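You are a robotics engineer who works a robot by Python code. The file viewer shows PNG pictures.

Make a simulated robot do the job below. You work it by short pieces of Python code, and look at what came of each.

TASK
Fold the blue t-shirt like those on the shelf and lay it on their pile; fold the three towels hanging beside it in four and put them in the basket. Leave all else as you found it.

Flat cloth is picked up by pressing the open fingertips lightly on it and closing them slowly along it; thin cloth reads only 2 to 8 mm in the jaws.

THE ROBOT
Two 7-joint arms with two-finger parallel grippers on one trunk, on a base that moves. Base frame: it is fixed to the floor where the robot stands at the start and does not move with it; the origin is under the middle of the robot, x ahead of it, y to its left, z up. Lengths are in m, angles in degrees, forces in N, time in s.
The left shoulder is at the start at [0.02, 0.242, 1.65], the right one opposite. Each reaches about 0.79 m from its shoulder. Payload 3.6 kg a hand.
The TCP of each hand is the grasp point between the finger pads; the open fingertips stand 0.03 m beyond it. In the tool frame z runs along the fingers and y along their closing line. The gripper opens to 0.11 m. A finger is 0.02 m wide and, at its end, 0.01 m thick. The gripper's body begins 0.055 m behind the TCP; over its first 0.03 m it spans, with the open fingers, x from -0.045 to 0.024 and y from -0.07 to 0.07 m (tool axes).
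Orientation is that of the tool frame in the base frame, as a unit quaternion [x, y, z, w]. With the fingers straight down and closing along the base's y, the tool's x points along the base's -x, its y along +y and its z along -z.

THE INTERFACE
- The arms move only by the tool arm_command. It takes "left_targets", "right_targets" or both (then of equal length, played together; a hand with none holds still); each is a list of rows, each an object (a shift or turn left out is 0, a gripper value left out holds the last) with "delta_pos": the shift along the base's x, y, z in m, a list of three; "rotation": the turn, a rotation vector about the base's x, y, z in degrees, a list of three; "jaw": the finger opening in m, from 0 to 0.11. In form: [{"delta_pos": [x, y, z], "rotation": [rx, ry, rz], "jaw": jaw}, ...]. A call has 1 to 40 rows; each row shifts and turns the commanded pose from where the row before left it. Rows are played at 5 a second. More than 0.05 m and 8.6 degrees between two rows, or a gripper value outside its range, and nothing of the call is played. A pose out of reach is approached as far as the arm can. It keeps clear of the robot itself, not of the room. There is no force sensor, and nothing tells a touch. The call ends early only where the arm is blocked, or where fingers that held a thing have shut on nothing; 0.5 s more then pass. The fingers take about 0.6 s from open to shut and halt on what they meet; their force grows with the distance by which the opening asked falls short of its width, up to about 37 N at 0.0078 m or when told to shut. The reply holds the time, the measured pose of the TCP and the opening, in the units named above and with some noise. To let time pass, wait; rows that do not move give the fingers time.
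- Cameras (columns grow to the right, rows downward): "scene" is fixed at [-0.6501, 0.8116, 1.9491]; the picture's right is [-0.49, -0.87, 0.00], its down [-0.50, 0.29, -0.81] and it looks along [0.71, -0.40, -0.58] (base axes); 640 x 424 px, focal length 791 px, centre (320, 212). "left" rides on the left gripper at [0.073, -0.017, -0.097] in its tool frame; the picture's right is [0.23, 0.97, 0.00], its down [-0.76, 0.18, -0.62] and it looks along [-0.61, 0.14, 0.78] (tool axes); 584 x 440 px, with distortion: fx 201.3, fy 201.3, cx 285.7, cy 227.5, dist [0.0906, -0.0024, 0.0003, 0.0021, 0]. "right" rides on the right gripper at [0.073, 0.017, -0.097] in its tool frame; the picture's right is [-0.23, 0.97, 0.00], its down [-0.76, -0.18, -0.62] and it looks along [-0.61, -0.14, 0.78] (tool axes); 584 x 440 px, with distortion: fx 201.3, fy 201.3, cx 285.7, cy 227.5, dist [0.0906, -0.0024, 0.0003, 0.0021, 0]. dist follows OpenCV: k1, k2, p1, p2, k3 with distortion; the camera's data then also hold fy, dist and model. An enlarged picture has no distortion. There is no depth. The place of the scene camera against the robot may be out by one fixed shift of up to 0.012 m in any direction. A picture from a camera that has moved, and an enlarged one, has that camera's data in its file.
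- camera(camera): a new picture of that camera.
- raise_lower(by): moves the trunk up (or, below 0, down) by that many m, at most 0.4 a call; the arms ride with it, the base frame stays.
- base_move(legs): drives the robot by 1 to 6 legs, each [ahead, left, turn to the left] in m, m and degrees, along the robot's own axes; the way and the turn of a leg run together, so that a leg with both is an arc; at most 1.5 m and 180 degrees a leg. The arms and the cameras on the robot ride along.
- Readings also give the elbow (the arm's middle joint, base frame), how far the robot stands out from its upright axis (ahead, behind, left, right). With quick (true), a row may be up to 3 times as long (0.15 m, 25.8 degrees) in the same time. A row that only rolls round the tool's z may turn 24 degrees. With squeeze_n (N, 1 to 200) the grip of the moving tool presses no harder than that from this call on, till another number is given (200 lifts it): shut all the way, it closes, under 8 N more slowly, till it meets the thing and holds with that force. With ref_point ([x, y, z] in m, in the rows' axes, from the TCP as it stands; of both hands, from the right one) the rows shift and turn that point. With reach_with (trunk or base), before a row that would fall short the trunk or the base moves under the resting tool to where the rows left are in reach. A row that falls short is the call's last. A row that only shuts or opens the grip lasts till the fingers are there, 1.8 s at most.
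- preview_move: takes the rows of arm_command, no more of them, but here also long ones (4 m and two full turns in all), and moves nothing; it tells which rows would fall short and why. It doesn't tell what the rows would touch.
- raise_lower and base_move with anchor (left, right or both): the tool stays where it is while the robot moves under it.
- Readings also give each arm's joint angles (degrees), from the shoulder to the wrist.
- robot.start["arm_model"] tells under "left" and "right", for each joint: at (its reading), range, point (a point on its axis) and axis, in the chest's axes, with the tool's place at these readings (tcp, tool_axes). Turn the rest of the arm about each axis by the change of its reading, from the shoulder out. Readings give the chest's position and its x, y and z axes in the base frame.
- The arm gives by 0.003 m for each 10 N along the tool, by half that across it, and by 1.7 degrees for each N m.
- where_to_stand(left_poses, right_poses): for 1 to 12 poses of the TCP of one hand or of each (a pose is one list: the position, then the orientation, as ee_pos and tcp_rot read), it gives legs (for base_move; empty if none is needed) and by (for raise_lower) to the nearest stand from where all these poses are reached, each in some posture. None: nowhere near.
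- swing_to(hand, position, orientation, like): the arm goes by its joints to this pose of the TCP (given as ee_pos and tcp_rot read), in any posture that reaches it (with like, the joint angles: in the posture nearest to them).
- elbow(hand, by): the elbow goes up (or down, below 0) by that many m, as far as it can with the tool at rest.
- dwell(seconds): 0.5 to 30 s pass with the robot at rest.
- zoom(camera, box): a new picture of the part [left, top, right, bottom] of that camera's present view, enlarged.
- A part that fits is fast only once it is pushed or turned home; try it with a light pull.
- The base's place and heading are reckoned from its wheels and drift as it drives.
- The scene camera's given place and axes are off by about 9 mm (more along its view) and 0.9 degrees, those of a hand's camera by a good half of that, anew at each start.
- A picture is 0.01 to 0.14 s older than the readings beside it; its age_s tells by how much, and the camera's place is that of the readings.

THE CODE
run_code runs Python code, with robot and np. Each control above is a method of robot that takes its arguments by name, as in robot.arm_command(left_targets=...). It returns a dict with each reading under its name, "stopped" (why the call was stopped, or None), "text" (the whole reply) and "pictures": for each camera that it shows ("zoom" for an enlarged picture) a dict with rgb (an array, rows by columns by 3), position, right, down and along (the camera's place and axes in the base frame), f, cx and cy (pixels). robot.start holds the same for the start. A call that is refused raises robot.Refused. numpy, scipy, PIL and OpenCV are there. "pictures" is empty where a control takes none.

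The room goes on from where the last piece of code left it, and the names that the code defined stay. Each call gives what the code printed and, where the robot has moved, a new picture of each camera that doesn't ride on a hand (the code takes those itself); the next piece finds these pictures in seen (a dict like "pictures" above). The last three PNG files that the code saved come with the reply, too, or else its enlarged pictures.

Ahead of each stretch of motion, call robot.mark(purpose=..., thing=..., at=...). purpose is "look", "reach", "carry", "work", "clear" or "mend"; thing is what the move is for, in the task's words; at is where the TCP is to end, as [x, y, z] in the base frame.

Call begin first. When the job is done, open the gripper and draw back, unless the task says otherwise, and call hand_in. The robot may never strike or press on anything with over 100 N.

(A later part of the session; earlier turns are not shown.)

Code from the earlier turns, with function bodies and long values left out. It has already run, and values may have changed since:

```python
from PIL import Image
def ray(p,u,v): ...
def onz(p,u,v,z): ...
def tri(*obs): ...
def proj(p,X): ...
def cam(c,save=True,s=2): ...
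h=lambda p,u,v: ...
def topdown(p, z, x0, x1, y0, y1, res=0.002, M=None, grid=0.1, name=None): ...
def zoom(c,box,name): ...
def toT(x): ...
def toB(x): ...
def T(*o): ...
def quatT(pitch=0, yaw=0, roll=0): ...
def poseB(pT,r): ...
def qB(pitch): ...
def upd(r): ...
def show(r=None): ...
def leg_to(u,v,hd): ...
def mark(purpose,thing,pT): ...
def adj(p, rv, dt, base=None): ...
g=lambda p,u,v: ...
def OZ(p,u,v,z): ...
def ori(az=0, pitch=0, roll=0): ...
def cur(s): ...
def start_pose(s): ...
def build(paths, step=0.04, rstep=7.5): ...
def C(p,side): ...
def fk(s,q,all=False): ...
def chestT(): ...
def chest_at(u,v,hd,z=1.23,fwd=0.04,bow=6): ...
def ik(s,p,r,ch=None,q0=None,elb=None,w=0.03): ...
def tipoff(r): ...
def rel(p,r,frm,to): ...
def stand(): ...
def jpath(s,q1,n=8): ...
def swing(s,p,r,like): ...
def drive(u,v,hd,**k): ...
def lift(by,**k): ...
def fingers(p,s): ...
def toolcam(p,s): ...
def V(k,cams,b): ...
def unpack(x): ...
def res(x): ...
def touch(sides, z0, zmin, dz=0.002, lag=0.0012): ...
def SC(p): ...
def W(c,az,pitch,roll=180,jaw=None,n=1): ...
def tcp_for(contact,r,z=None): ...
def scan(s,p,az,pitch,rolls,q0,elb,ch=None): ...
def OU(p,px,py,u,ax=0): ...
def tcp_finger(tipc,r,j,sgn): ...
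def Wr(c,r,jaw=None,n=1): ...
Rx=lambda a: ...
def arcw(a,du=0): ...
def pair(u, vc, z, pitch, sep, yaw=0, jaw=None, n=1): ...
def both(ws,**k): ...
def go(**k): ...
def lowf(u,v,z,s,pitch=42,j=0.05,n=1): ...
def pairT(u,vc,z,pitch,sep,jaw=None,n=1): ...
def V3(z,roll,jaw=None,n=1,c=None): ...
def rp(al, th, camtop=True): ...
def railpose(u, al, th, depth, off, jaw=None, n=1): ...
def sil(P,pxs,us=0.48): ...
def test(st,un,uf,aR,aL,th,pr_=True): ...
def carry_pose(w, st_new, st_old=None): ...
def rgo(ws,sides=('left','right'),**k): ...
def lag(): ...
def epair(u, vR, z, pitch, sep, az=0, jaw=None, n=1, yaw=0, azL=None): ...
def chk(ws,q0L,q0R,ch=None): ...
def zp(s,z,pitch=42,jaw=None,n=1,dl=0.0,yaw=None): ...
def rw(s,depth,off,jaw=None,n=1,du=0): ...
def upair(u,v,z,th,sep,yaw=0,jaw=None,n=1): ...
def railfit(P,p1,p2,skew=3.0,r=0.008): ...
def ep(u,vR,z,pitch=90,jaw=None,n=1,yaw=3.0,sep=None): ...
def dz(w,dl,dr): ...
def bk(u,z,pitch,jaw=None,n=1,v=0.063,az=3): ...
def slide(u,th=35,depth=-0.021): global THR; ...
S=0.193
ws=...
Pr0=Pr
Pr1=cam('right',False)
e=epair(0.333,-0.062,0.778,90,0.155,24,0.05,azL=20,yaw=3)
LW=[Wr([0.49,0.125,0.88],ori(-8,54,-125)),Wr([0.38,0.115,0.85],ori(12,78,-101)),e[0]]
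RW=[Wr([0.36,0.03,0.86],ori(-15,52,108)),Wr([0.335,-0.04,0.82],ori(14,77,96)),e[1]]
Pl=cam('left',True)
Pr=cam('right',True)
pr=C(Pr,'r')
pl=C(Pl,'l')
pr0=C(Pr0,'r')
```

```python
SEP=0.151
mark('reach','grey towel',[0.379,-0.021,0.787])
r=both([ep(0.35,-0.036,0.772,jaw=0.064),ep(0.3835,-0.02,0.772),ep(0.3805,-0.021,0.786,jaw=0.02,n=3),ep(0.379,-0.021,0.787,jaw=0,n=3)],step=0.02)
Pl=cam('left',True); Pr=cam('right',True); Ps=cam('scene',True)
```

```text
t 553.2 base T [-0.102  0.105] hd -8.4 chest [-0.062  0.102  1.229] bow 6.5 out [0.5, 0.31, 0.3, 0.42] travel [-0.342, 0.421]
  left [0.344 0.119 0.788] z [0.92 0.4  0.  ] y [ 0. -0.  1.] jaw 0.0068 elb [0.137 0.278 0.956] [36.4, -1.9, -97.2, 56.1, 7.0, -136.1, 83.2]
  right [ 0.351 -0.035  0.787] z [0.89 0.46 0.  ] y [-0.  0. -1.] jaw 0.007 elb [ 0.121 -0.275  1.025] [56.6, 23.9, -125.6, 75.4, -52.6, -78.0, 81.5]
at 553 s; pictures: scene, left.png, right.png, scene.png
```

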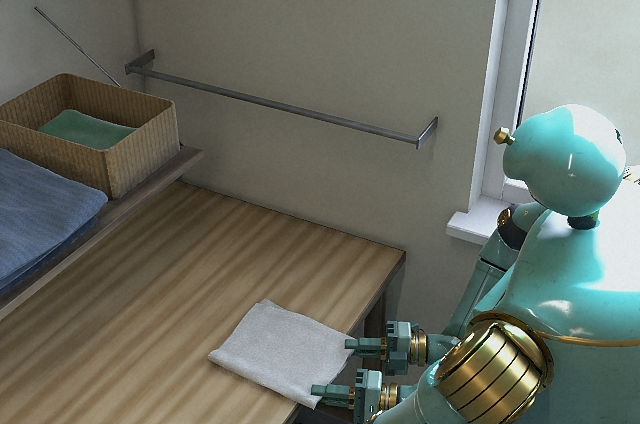

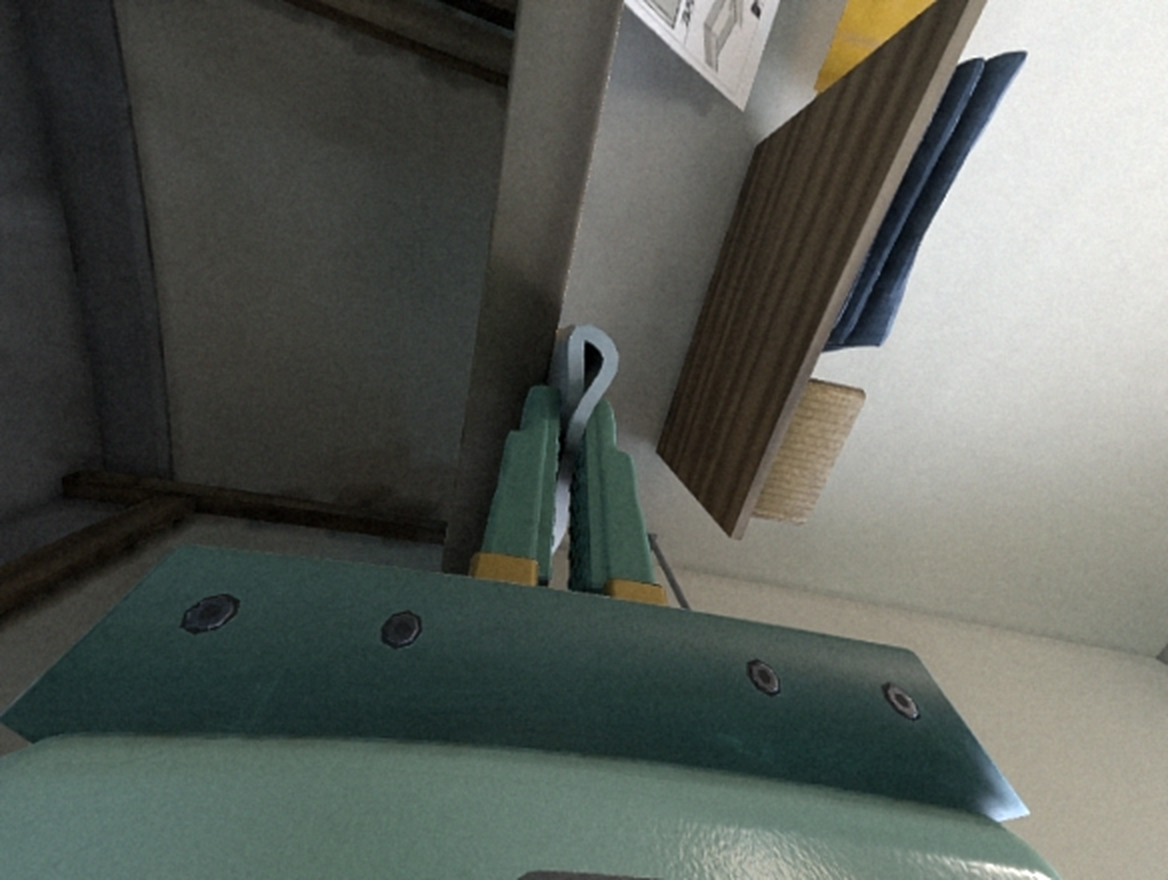

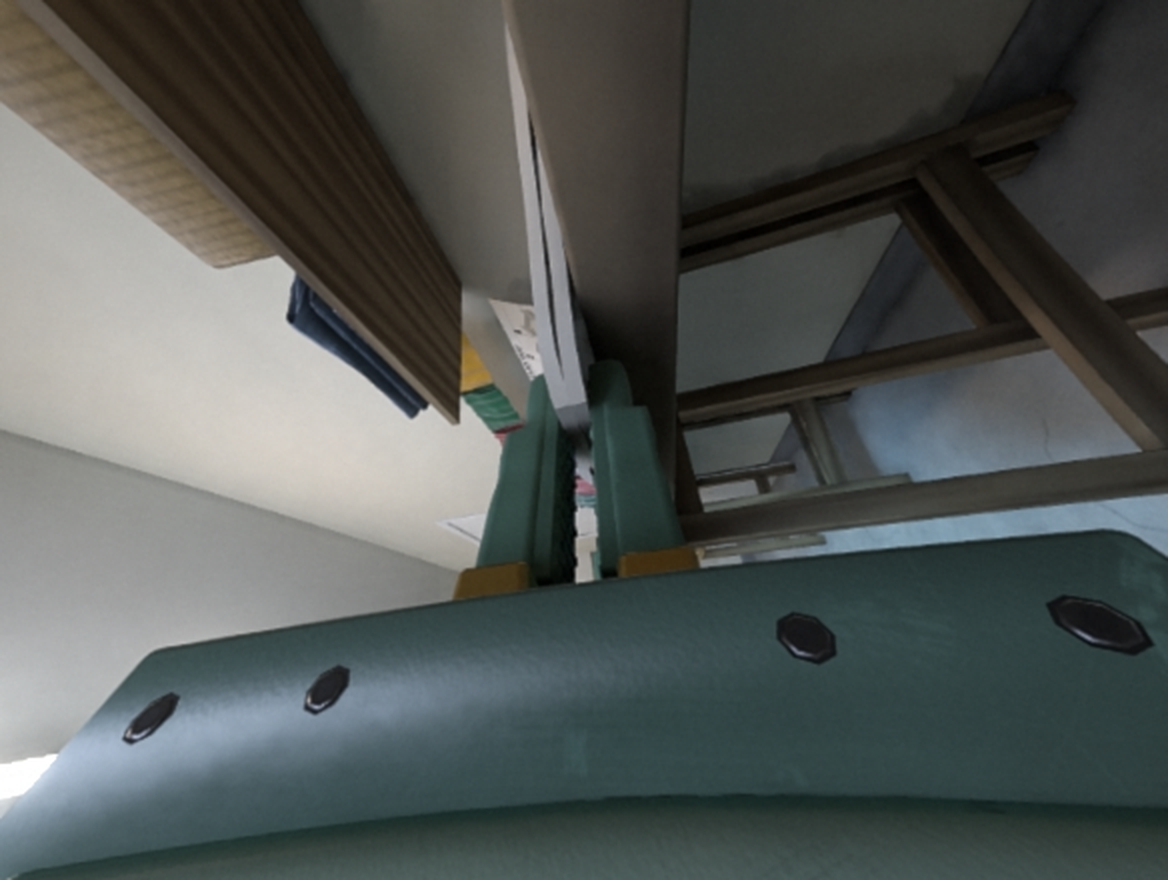

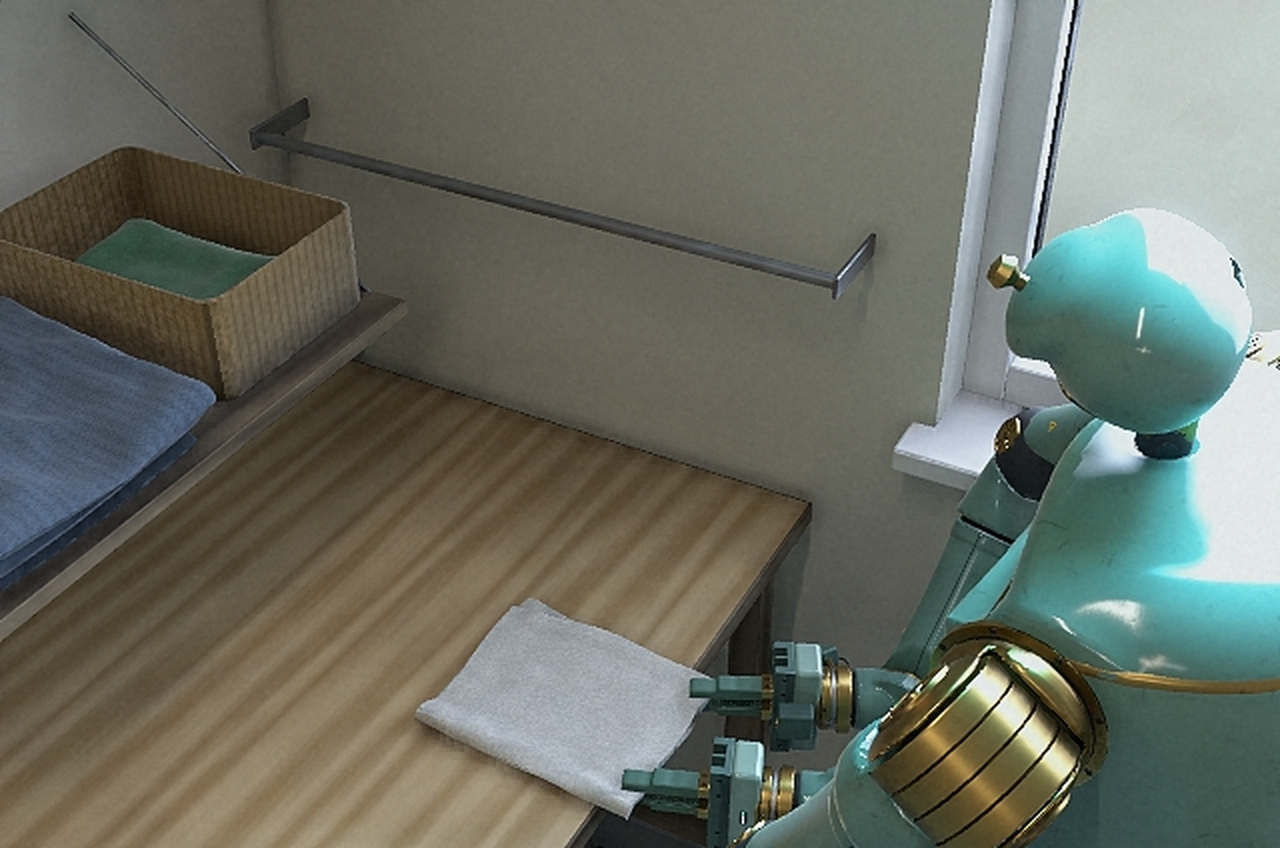

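```python
ZY=-85; ZB=np.array([0.39,0.012])
mark('work','grey towel',[0.387,0.042,1.028])
r=both([ep(0.39,-0.018,0.85,80,yaw=-2),ep(0.395,0,0.96,55,yaw=-36),zp(-0.03,1.028,32)])
Pl=cam('left',True); Pr=cam('right',True); Ps=cam('scene',True)
```

```text
t 557.4 base T [-0.102  0.105] hd -8.4 chest [-0.061  0.102  1.228] bow 6.5 out [0.66, 0.31, 0.41, 0.3] travel [-0.342, 0.421]
  left [0.526 0.069 1.054] z [ 0.38 -0.47 -0.8 ] y [ 0.07 -0.84  0.53] jaw 0.0068 elb [0.297 0.393 1.274] [107.8, 23.0, -111.8, 80.7, 104.6, -45.0, -89.5]
  right [0.374 0.055 1.052] z [ 0.45 -0.45 -0.77] y [-0.07  0.84 -0.53] jaw 0.007 elb [ 0.236 -0.143  1.23 ] [97.7, -2.4, -96.0, 91.4, 114.6, -140.5, 124.2]
at 559 s; pictures: scene, left.png, right.png, scene.png
```

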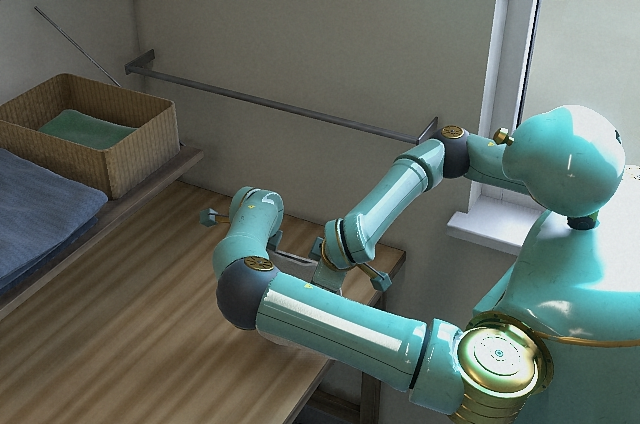

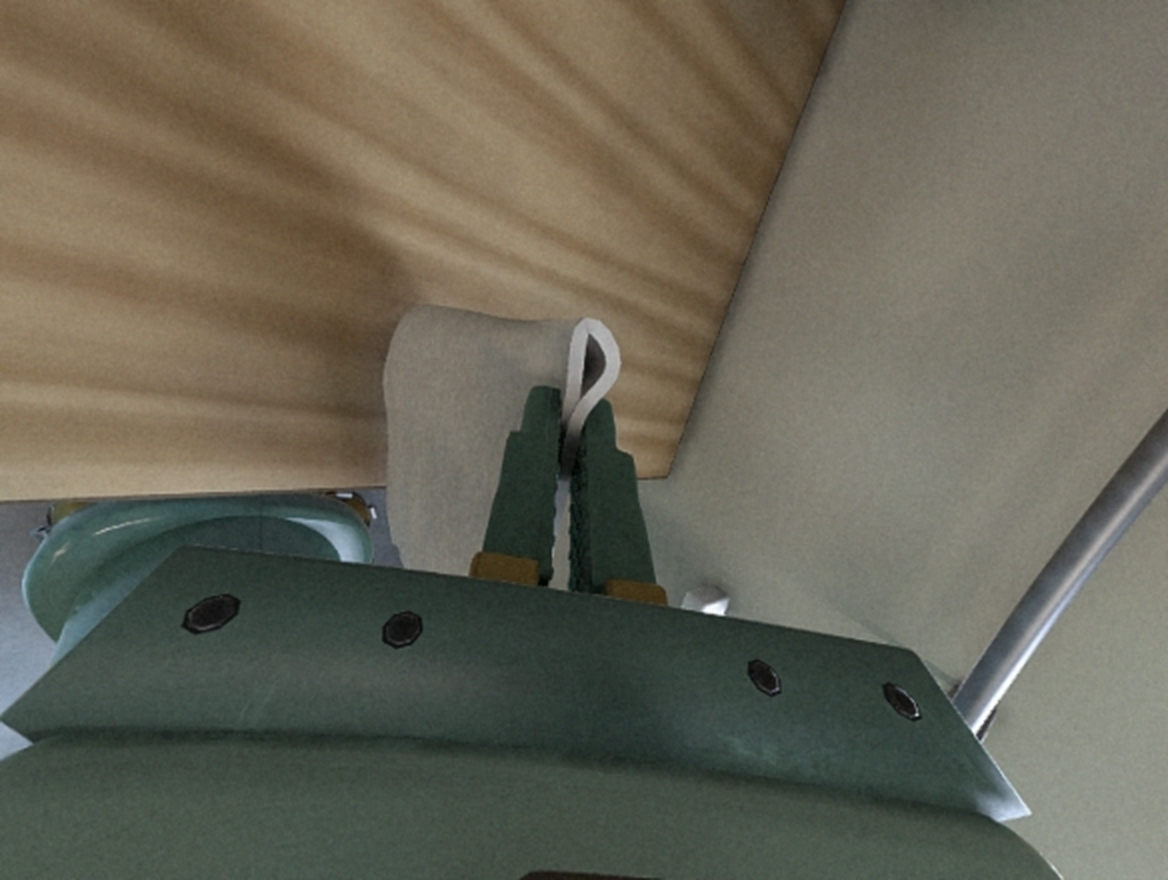

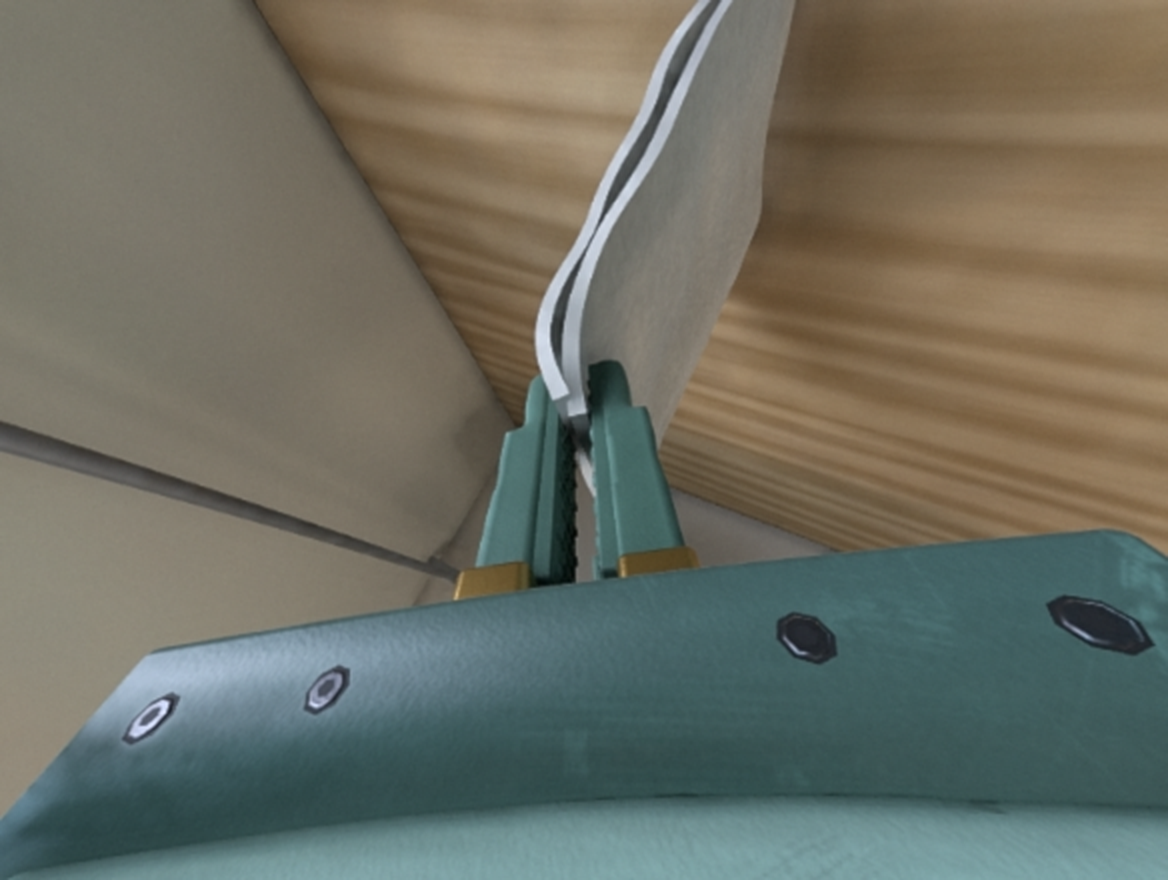

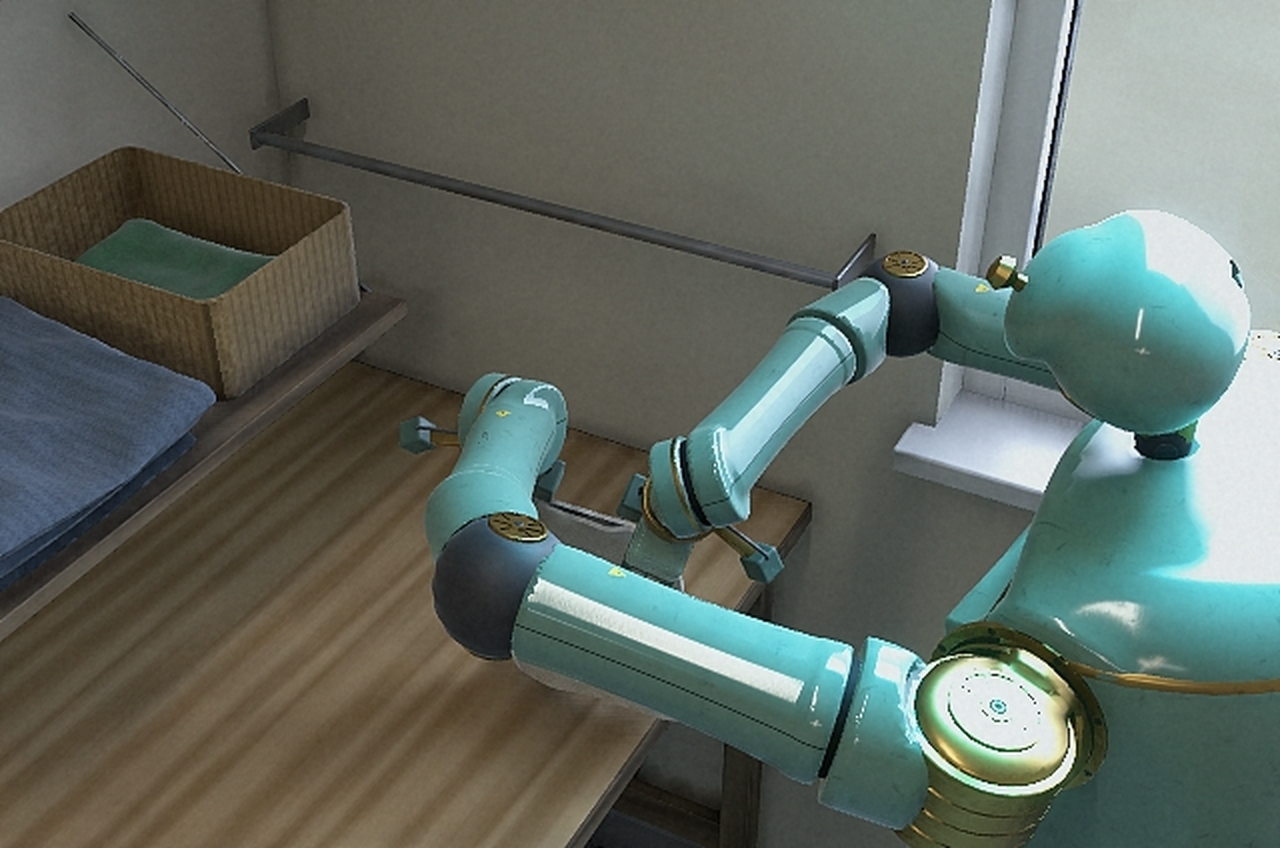

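```python
mark('work','grey towel',[0.40,-0.10,0.915])
r=both([zp(-0.024,1.0,32),zp(0.02,0.96,34),zp(0.07,0.917,40),zp(0.112,0.915,47)],step=0.025)
Pl=cam('left',True); Pr=cam('right',True); Ps=cam('scene',True)
```

```text
t 561.8 base T [-0.102  0.105] hd -8.4 chest [-0.061  0.102  1.228] bow 6.5 out [0.68, 0.31, 0.3, 0.34] travel [-0.342, 0.421]
  left [ 0.538 -0.067  0.936] z [ 0.4  -0.66 -0.64] y [ 0.06 -0.68  0.73] jaw 0.0068 elb [0.289 0.271 1.15 ] [83.6, 0.9, -102.8, 48.3, 98.4, -25.2, -105.4]
  right [ 0.386 -0.081  0.934] z [ 0.46 -0.63 -0.63] y [-0.06  0.68 -0.73] jaw 0.007 elb [ 0.216 -0.223  1.149] [83.8, 12.4, -106.8, 95.0, 90.4, -137.9, 115.8]
at 562 s; pictures: scene, left.png, right.png, scene.png
```

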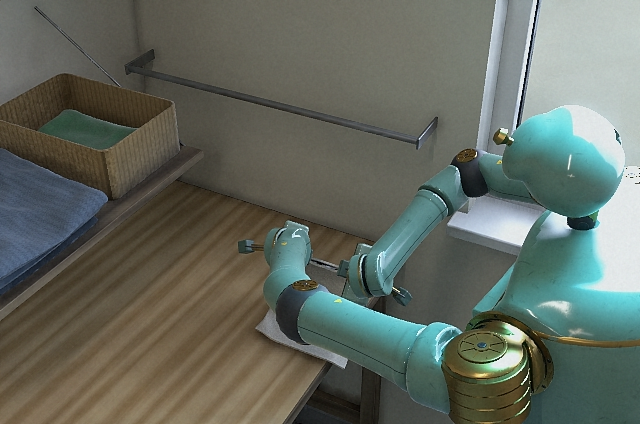

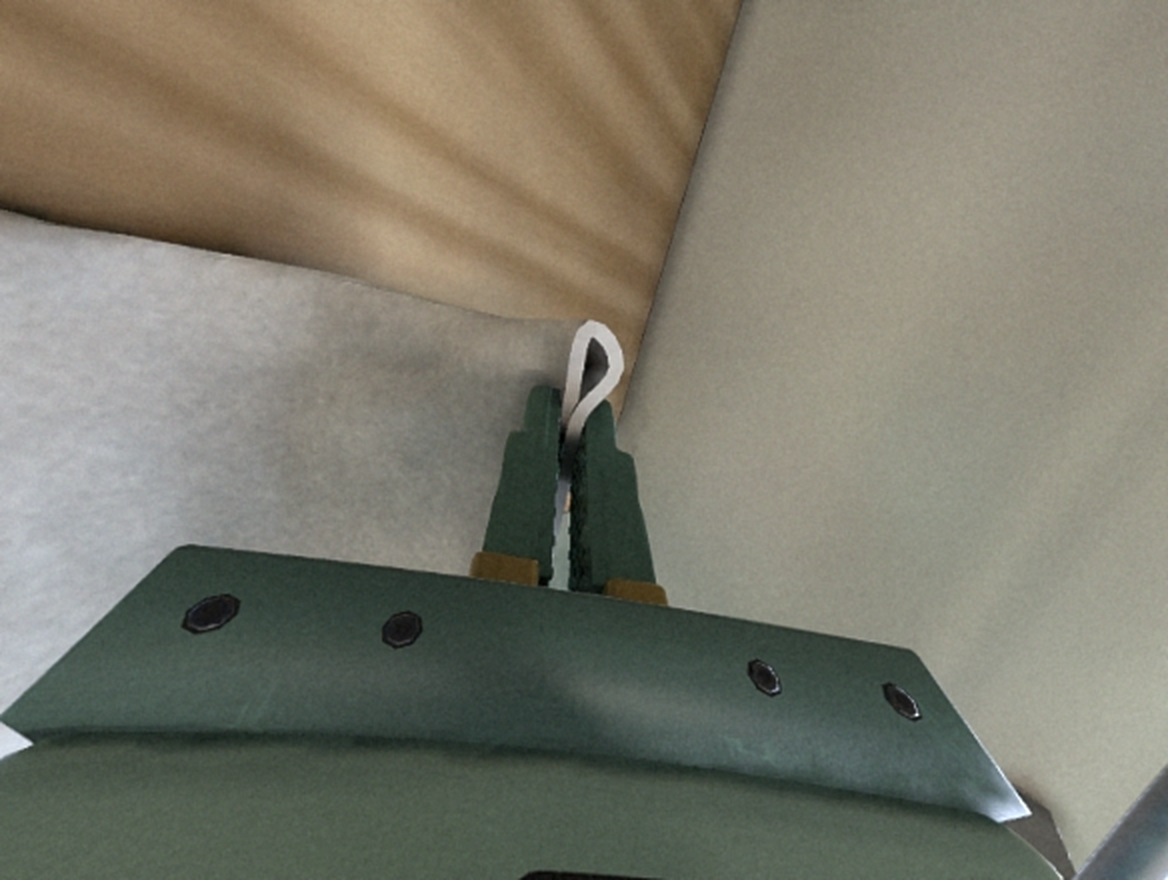

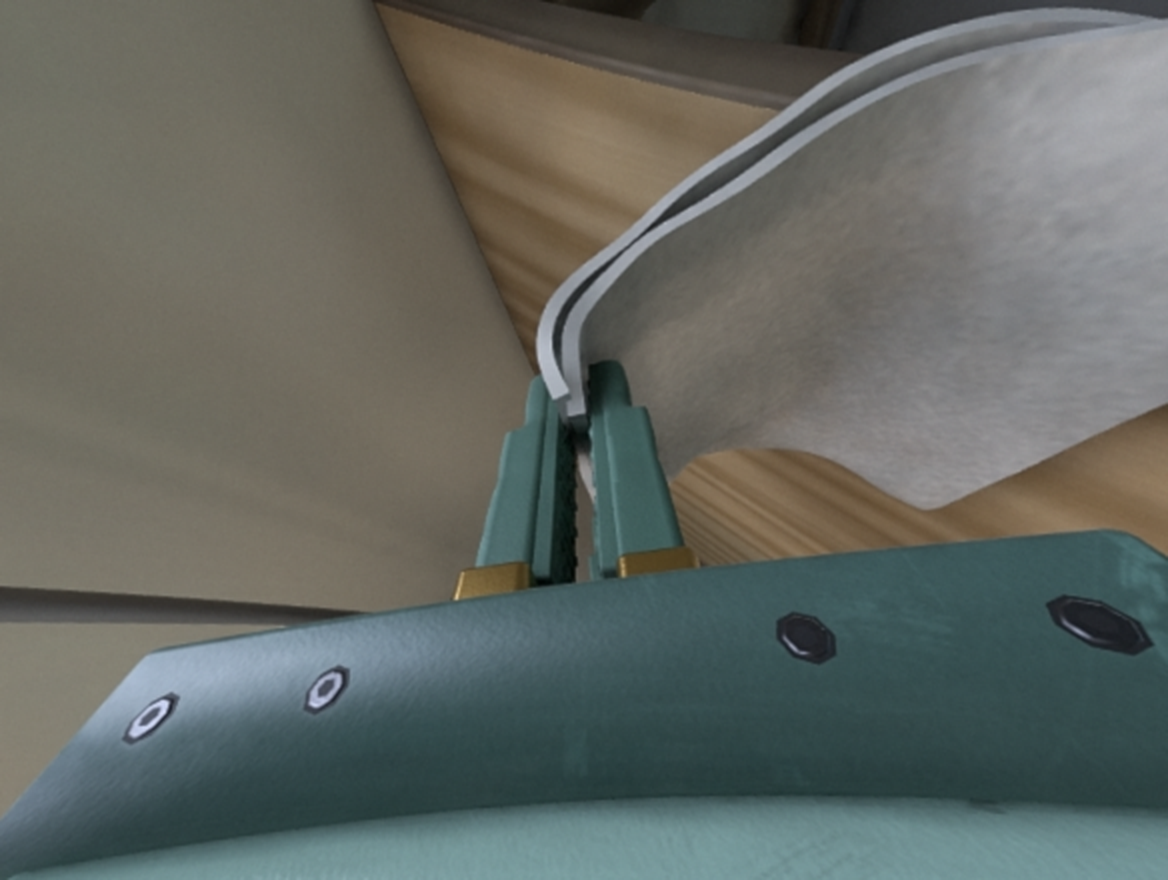

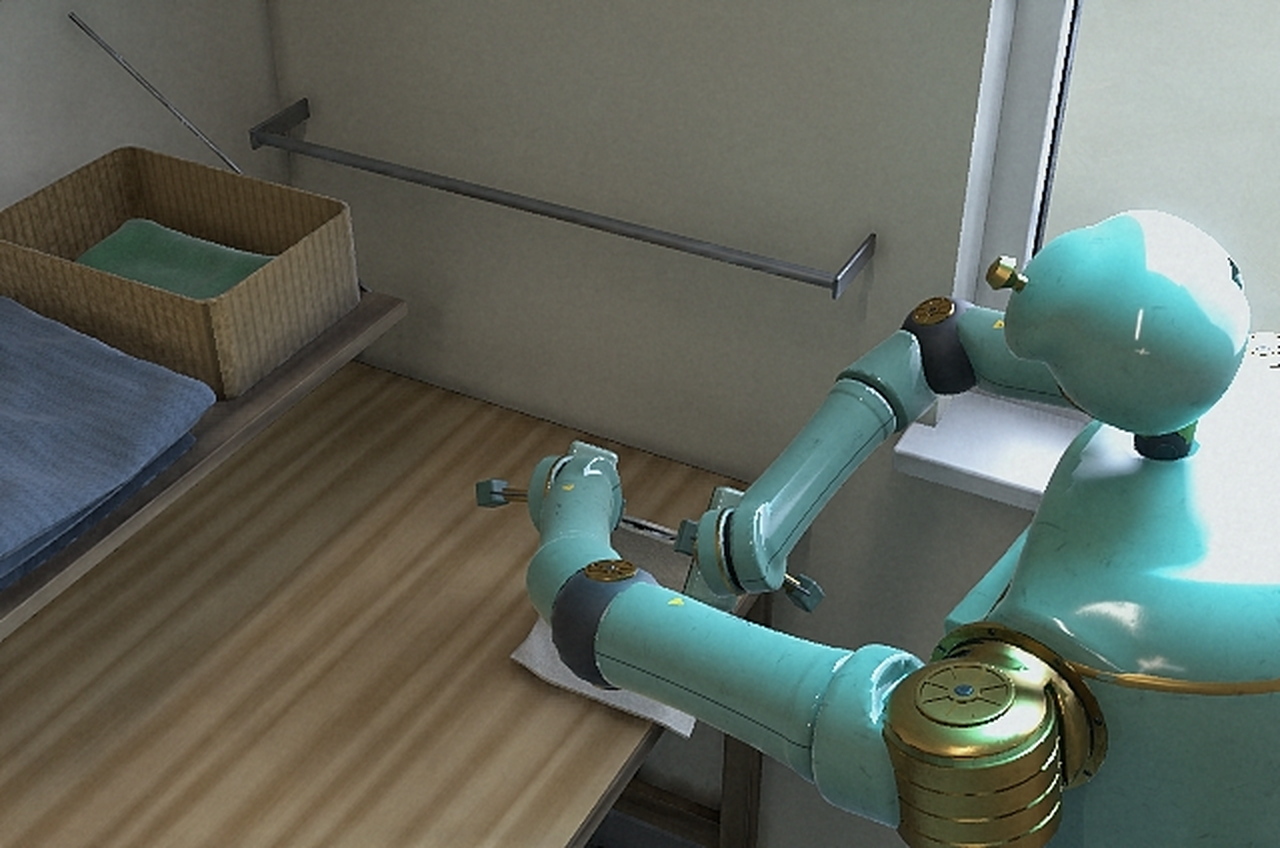

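```python
pr=C(Pr,'r');pl=C(Pl,'l');ps=SC(Ps)
for x,y in ((930,510),(1050,458),(1166,403),(850,468),(780,448)): print('R',OZ(*h(pr,x,y),0.793),OZ(*h(pr,x,y),0.785))
for x,y in ((380,3),(600,65),(775,108)): print('edge',OZ(*h(pr,x,y),0.782))
for x,y in ((900,45),(1050,10),(1160,18),(1160,26),(1000,52)): print('hem',OZ(*h(pr,x,y),0.785))
for x,y in ((0,208),(120,235),(240,255)): print('L',OZ(*h(pl,x,y),0.795))
d1=np.array([0.361,-0.054,0.778])-OZ(*h(ps,714,688),0.778); d2=np.array([0.36,0.163,0.771])-OZ(*h(ps,620,828),0.771); print(d1,d2)
d=(d1+d2)/2
for x,y,z in ((512,657,0.795),(540,677,0.787),(600,700,0.787),(660,724,0.787),(690,736,0.78)): print('S',OZ(*h(ps,x,y),z)+d)
zoom('scene',[230,290,380,390],'zs.png')
```

```text
R [0.56  0.041 0.793] [0.573 0.045 0.785]
R [0.485 0.039 0.793] [0.494 0.043 0.785]
R [0.443 0.036 0.793] [0.451 0.04  0.785]
R [ 0.56  -0.003  0.793] [ 0.573 -0.001  0.785]
R [ 0.581 -0.042  0.793] [ 0.595 -0.042  0.785]
edge [ 0.405 -0.375  0.782]
edge [ 0.397 -0.204  0.782]
edge [ 0.395 -0.119  0.782]
hem [ 0.373 -0.087  0.785]
hem [ 0.364 -0.059  0.785]
hem [ 0.364 -0.04   0.785]
hem [ 0.365 -0.039  0.785]
hem [ 0.372 -0.063  0.785]
L [0.56  0.017 0.795]
L [ 0.563 -0.002  0.795]
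L [ 0.568 -0.029  0.795]
[ 0.001 -0.002  0.   ] [0.001 0.011 0.   ]
S [0.561  0.0285 0.795 ]
S [0.524  0.0325 0.787 ]
S [0.452  0.0315 0.787 ]
S [0.383  0.0325 0.787 ]
S [0.352  0.0265 0.78  ]
at 562 s; pictures: zs.png
```

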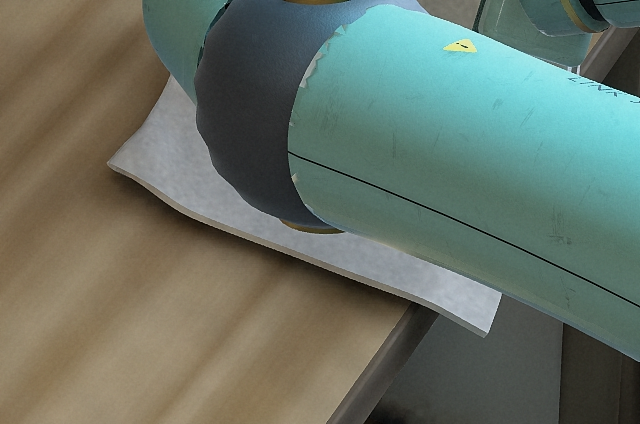

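```python
mark('work','grey towel',[0.388,0.009,0.81])
r=both([ep(0.396,-0.072,0.905,46,yaw=-86),ep(0.391,-0.036,0.885,45,yaw=-87),ep(0.388,-0.007,0.847,45,yaw=-88),ep(0.388,0.006,0.822,45,yaw=-88),ep(0.388,0.009,0.81,45,yaw=-88)],step=0.025)
Pl=cam('left',True); Pr=cam('right',True); Ps=cam('scene',True)
```

```text
t 564.3 base T [-0.102  0.105] hd -8.4 chest [-0.061  0.102  1.228] bow 6.5 out [0.67, 0.31, 0.35, 0.3] travel [-0.342, 0.421]
  left [0.528 0.035 0.831] z [ 0.36 -0.65 -0.66] y [ 0.03 -0.71  0.71] jaw 0.0068 elb [0.271 0.341 1.084] [69.6, 13.1, -94.8, 51.0, 105.2, -22.2, -133.1]
  right [0.375 0.027 0.831] z [ 0.43 -0.63 -0.64] y [-0.02  0.7  -0.71] jaw 0.007 elb [ 0.195 -0.095  1.077] [68.7, -10.5, -109.3, 62.7, 78.0, -126.4, 111.0]
at 566 s; pictures: scene, left.png, right.png, scene.png
```

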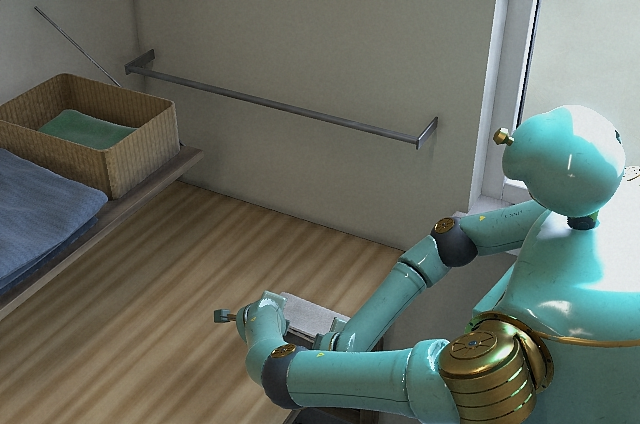

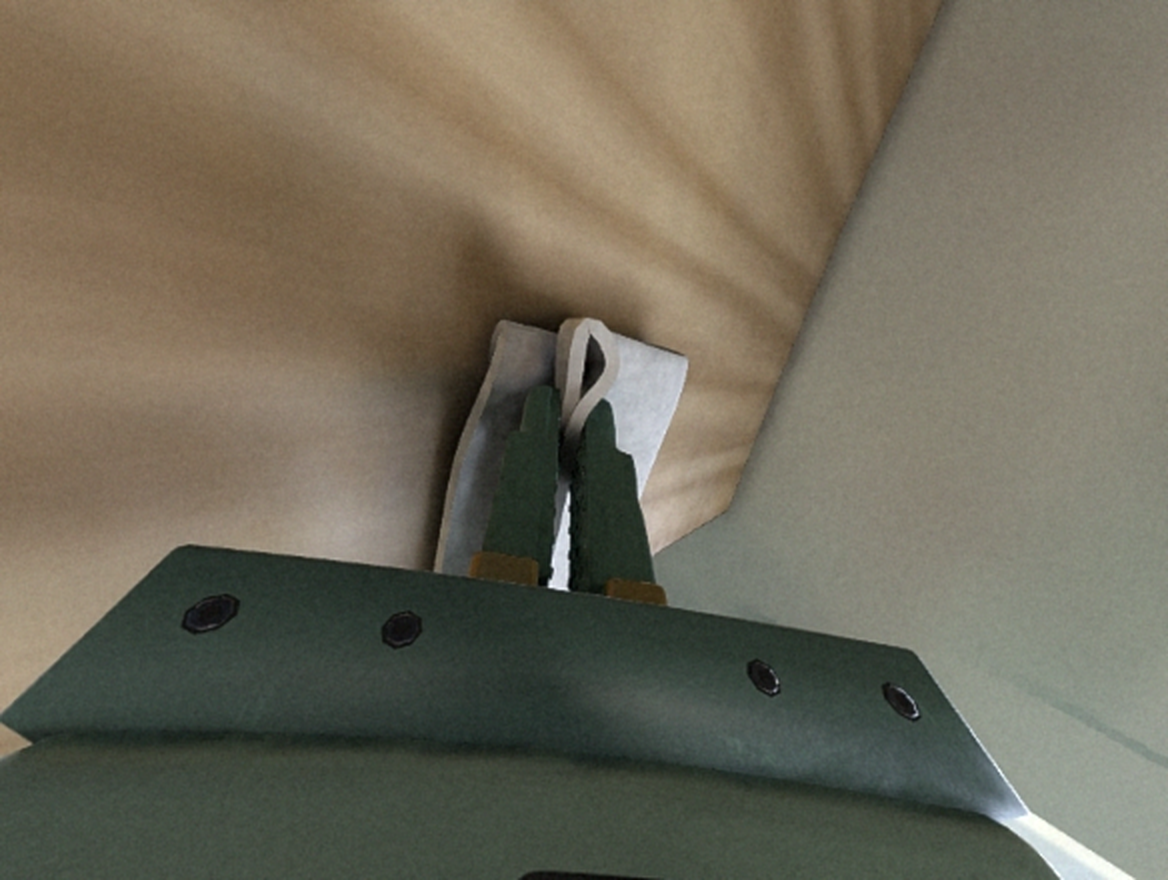

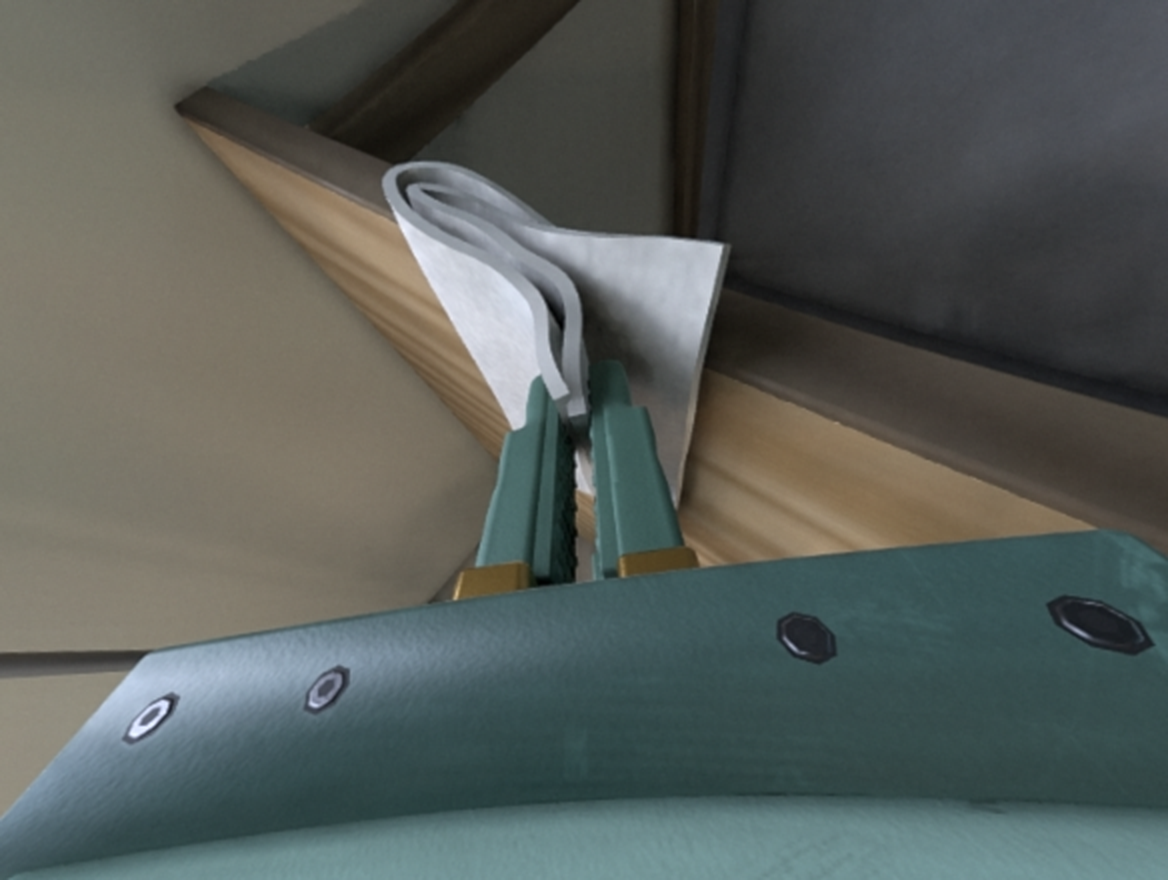

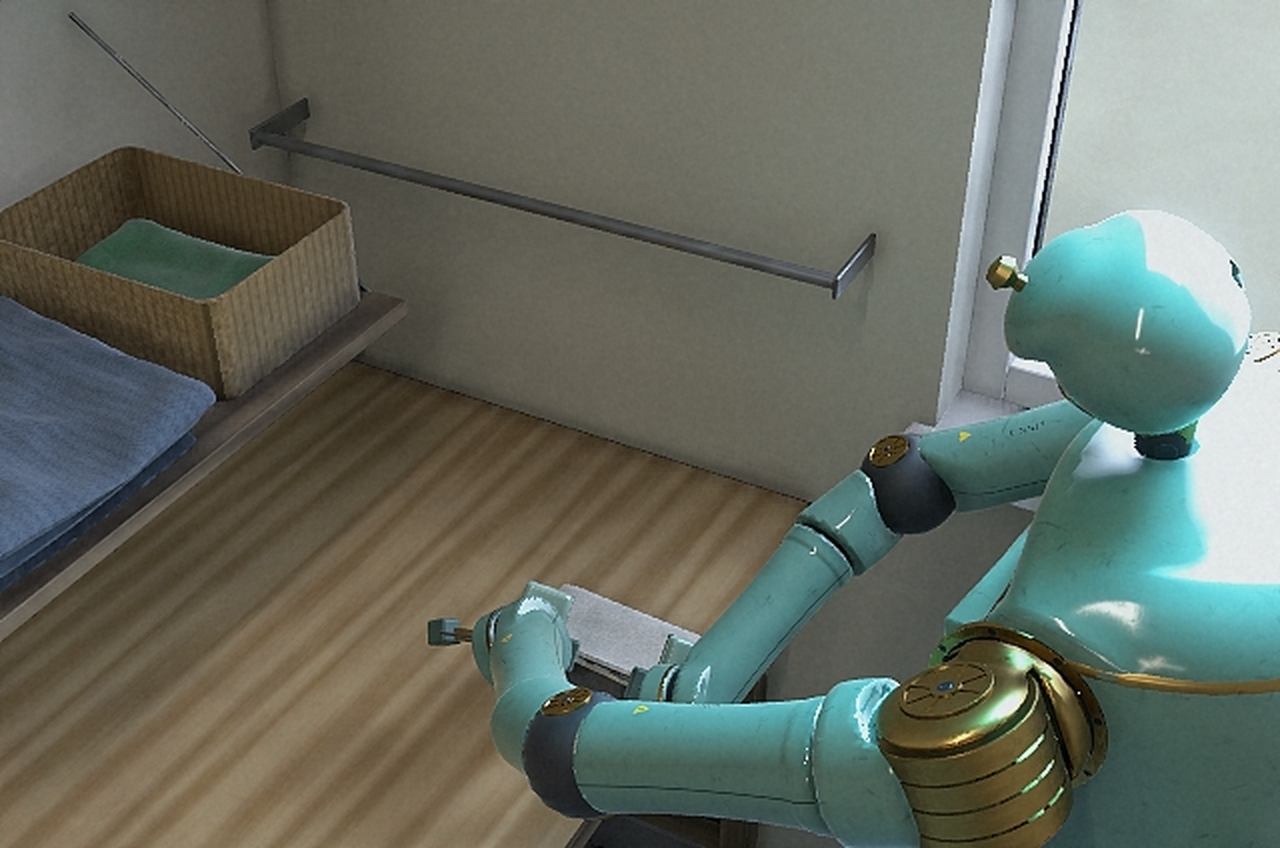

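```python
pr=C(Pr,'r');pl=C(Pl,'l');pr2=pr
for x,y in ((727,246),(706,370),(680,505)): print('B r',OZ(*h(pr,x,y),0.791),OZ(*h(pr,x,y),0.78))
for x,y in ((500,322),(470,425),(437,570)): print('B l',OZ(*h(pl,x,y),0.793))
for u in (0.35,0.355,0.36):
    print(u,[OU(*h(pr,x,y),u) for x,y in ((576,418),(562,396),(570,300),(535,295),(385,185),(727,246))])
for u in (0.565,0.572): print(u,[OU(*h(pl,x,y),u) for x,y in ((595,322),(560,325),(688,360),(500,322))])
for x,y in ((392,220),(706,370),(1090,525)): print('edge',OZ(*h(pr,x,y),0.782))
```

```text
B r [0.341 0.036 0.791] [0.351 0.031 0.78 ]
B r [0.38  0.037 0.791] [0.396 0.033 0.78 ]
B r [0.5   0.038 0.791] [0.535 0.033 0.78 ]
B l [0.563 0.038 0.793]
B l [0.528 0.042 0.793]
B l [0.471 0.044 0.793]
0.35 [array([0.35  , 0.0312, 0.8347]), array([0.35  , 0.0254, 0.8322]), array([0.35  , 0.0097, 0.8106]), array([0.35  , 0.0011, 0.8137]), array([ 0.35  , -0.0701,  0.8042]), array([0.35  , 0.0319, 0.7809])]
0.355 [array([0.355 , 0.0287, 0.8329]), array([0.355 , 0.0224, 0.8302]), array([0.355 , 0.0056, 0.8071]), array([ 0.355 , -0.0037,  0.8103]), array([ 0.355 , -0.0799,  0.8002]), array([0.355 , 0.0293, 0.7752])]
0.36 [array([0.36  , 0.0261, 0.831 ]), array([0.36  , 0.0194, 0.8282]), array([0.36  , 0.0015, 0.8035]), array([ 0.36  , -0.0084,  0.807 ]), array([ 0.36  , -0.0898,  0.7961]), array([0.36  , 0.0268, 0.7695])]
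0.565 [array([0.565 , 0.1243, 0.8976]), array([0.565 , 0.1191, 0.8925]), array([0.565 , 0.1147, 0.8941]), array([0.565 , 0.1324, 0.9062])]
0.572 [array([ 0.572 , -0.0165,  0.7883]), array([ 0.572 , -0.2881,  0.5223]), array([ 0.572 , -0.5175,  0.6048]), array([0.572 , 0.4107, 1.2384])]
edge [ 0.397 -0.139  0.782]
edge [0.393 0.034 0.782]
edge [0.388 0.119 0.782]
at 566 s; pictures: none, as the robot has not moved
```

```python
mark('clear','grey towel',[0.386,0.06,0.85])
r=both([ep(0.388,0.011,0.814,45,0.03,3,yaw=-88),ep(0.387,0.05,0.828,45,yaw=-88),ep(0.386,0.06,0.85,45,yaw=-88)],step=0.025)
Pr1=cam('right',False);Pl1=cam('left',False)
mark('reach','grey towel',[0.315,-0.025,0.775])
r=go(left=[Wr([0.47,0.18,0.92],ori(-45,52,-100)),Wr([0.44,0.34,1.0],ori(-25,58,-110))],right=[Wr([0.32,0.03,0.835],ori(-35,58,100)),Wr([0.315,-0.025,0.775],ori(3,90,90),0.075)])
Image.fromarray(Pr1['rgb']).resize((1168,880),Image.LANCZOS).save('r1.png')
Pr=cam('right',True); Ps=cam('scene',True)
```

```text
t 569.2 base T [-0.102  0.105] hd -8.4 chest [-0.061  0.102  1.228] bow 6.5 out [0.66, 0.31, 0.42, 0.31] travel [-0.342, 0.421]
  left [0.526 0.085 0.871] z [ 0.36 -0.65 -0.66] y [ 0.03 -0.71  0.71] jaw 0.0296 elb [0.279 0.403 1.121] [76.5, 25.0, -100.5, 67.0, 101.1, -21.3, -123.0]
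  right [0.372 0.079 0.869] z [ 0.43 -0.63 -0.65] y [-0.03  0.71 -0.71] jaw 0.0299 elb [ 0.192 -0.056  1.09 ] [69.8, -17.8, -105.1, 58.8, 83.6, -134.4, 113.3]
t 573.1 base T [-0.102  0.105] hd -8.4 chest [-0.062  0.102  1.229] bow 6.5 out [0.52, 0.31, 0.62, 0.33] travel [-0.342, 0.421]
  left [0.417 0.351 1.018] z [ 0.77 -0.36 -0.53] y [ 0.31 -0.52  0.8 ] jaw 0.0296 elb [0.092 0.633 1.197] [63.2, 83.4, -78.3, 129.5, 31.2, -39.0, -35.5]
  right [ 0.284 -0.026  0.776] z [ 1.    0.05 -0.01] y [-0.01  0.   -1.  ] jaw 0.0749 elb [ 0.149 -0.191  1.016] [58.5, 6.3, -146.8, 81.8, 12.0, -130.5, 100.5]
at 573 s; pictures: scene, r1.png, right.png, scene.png
```

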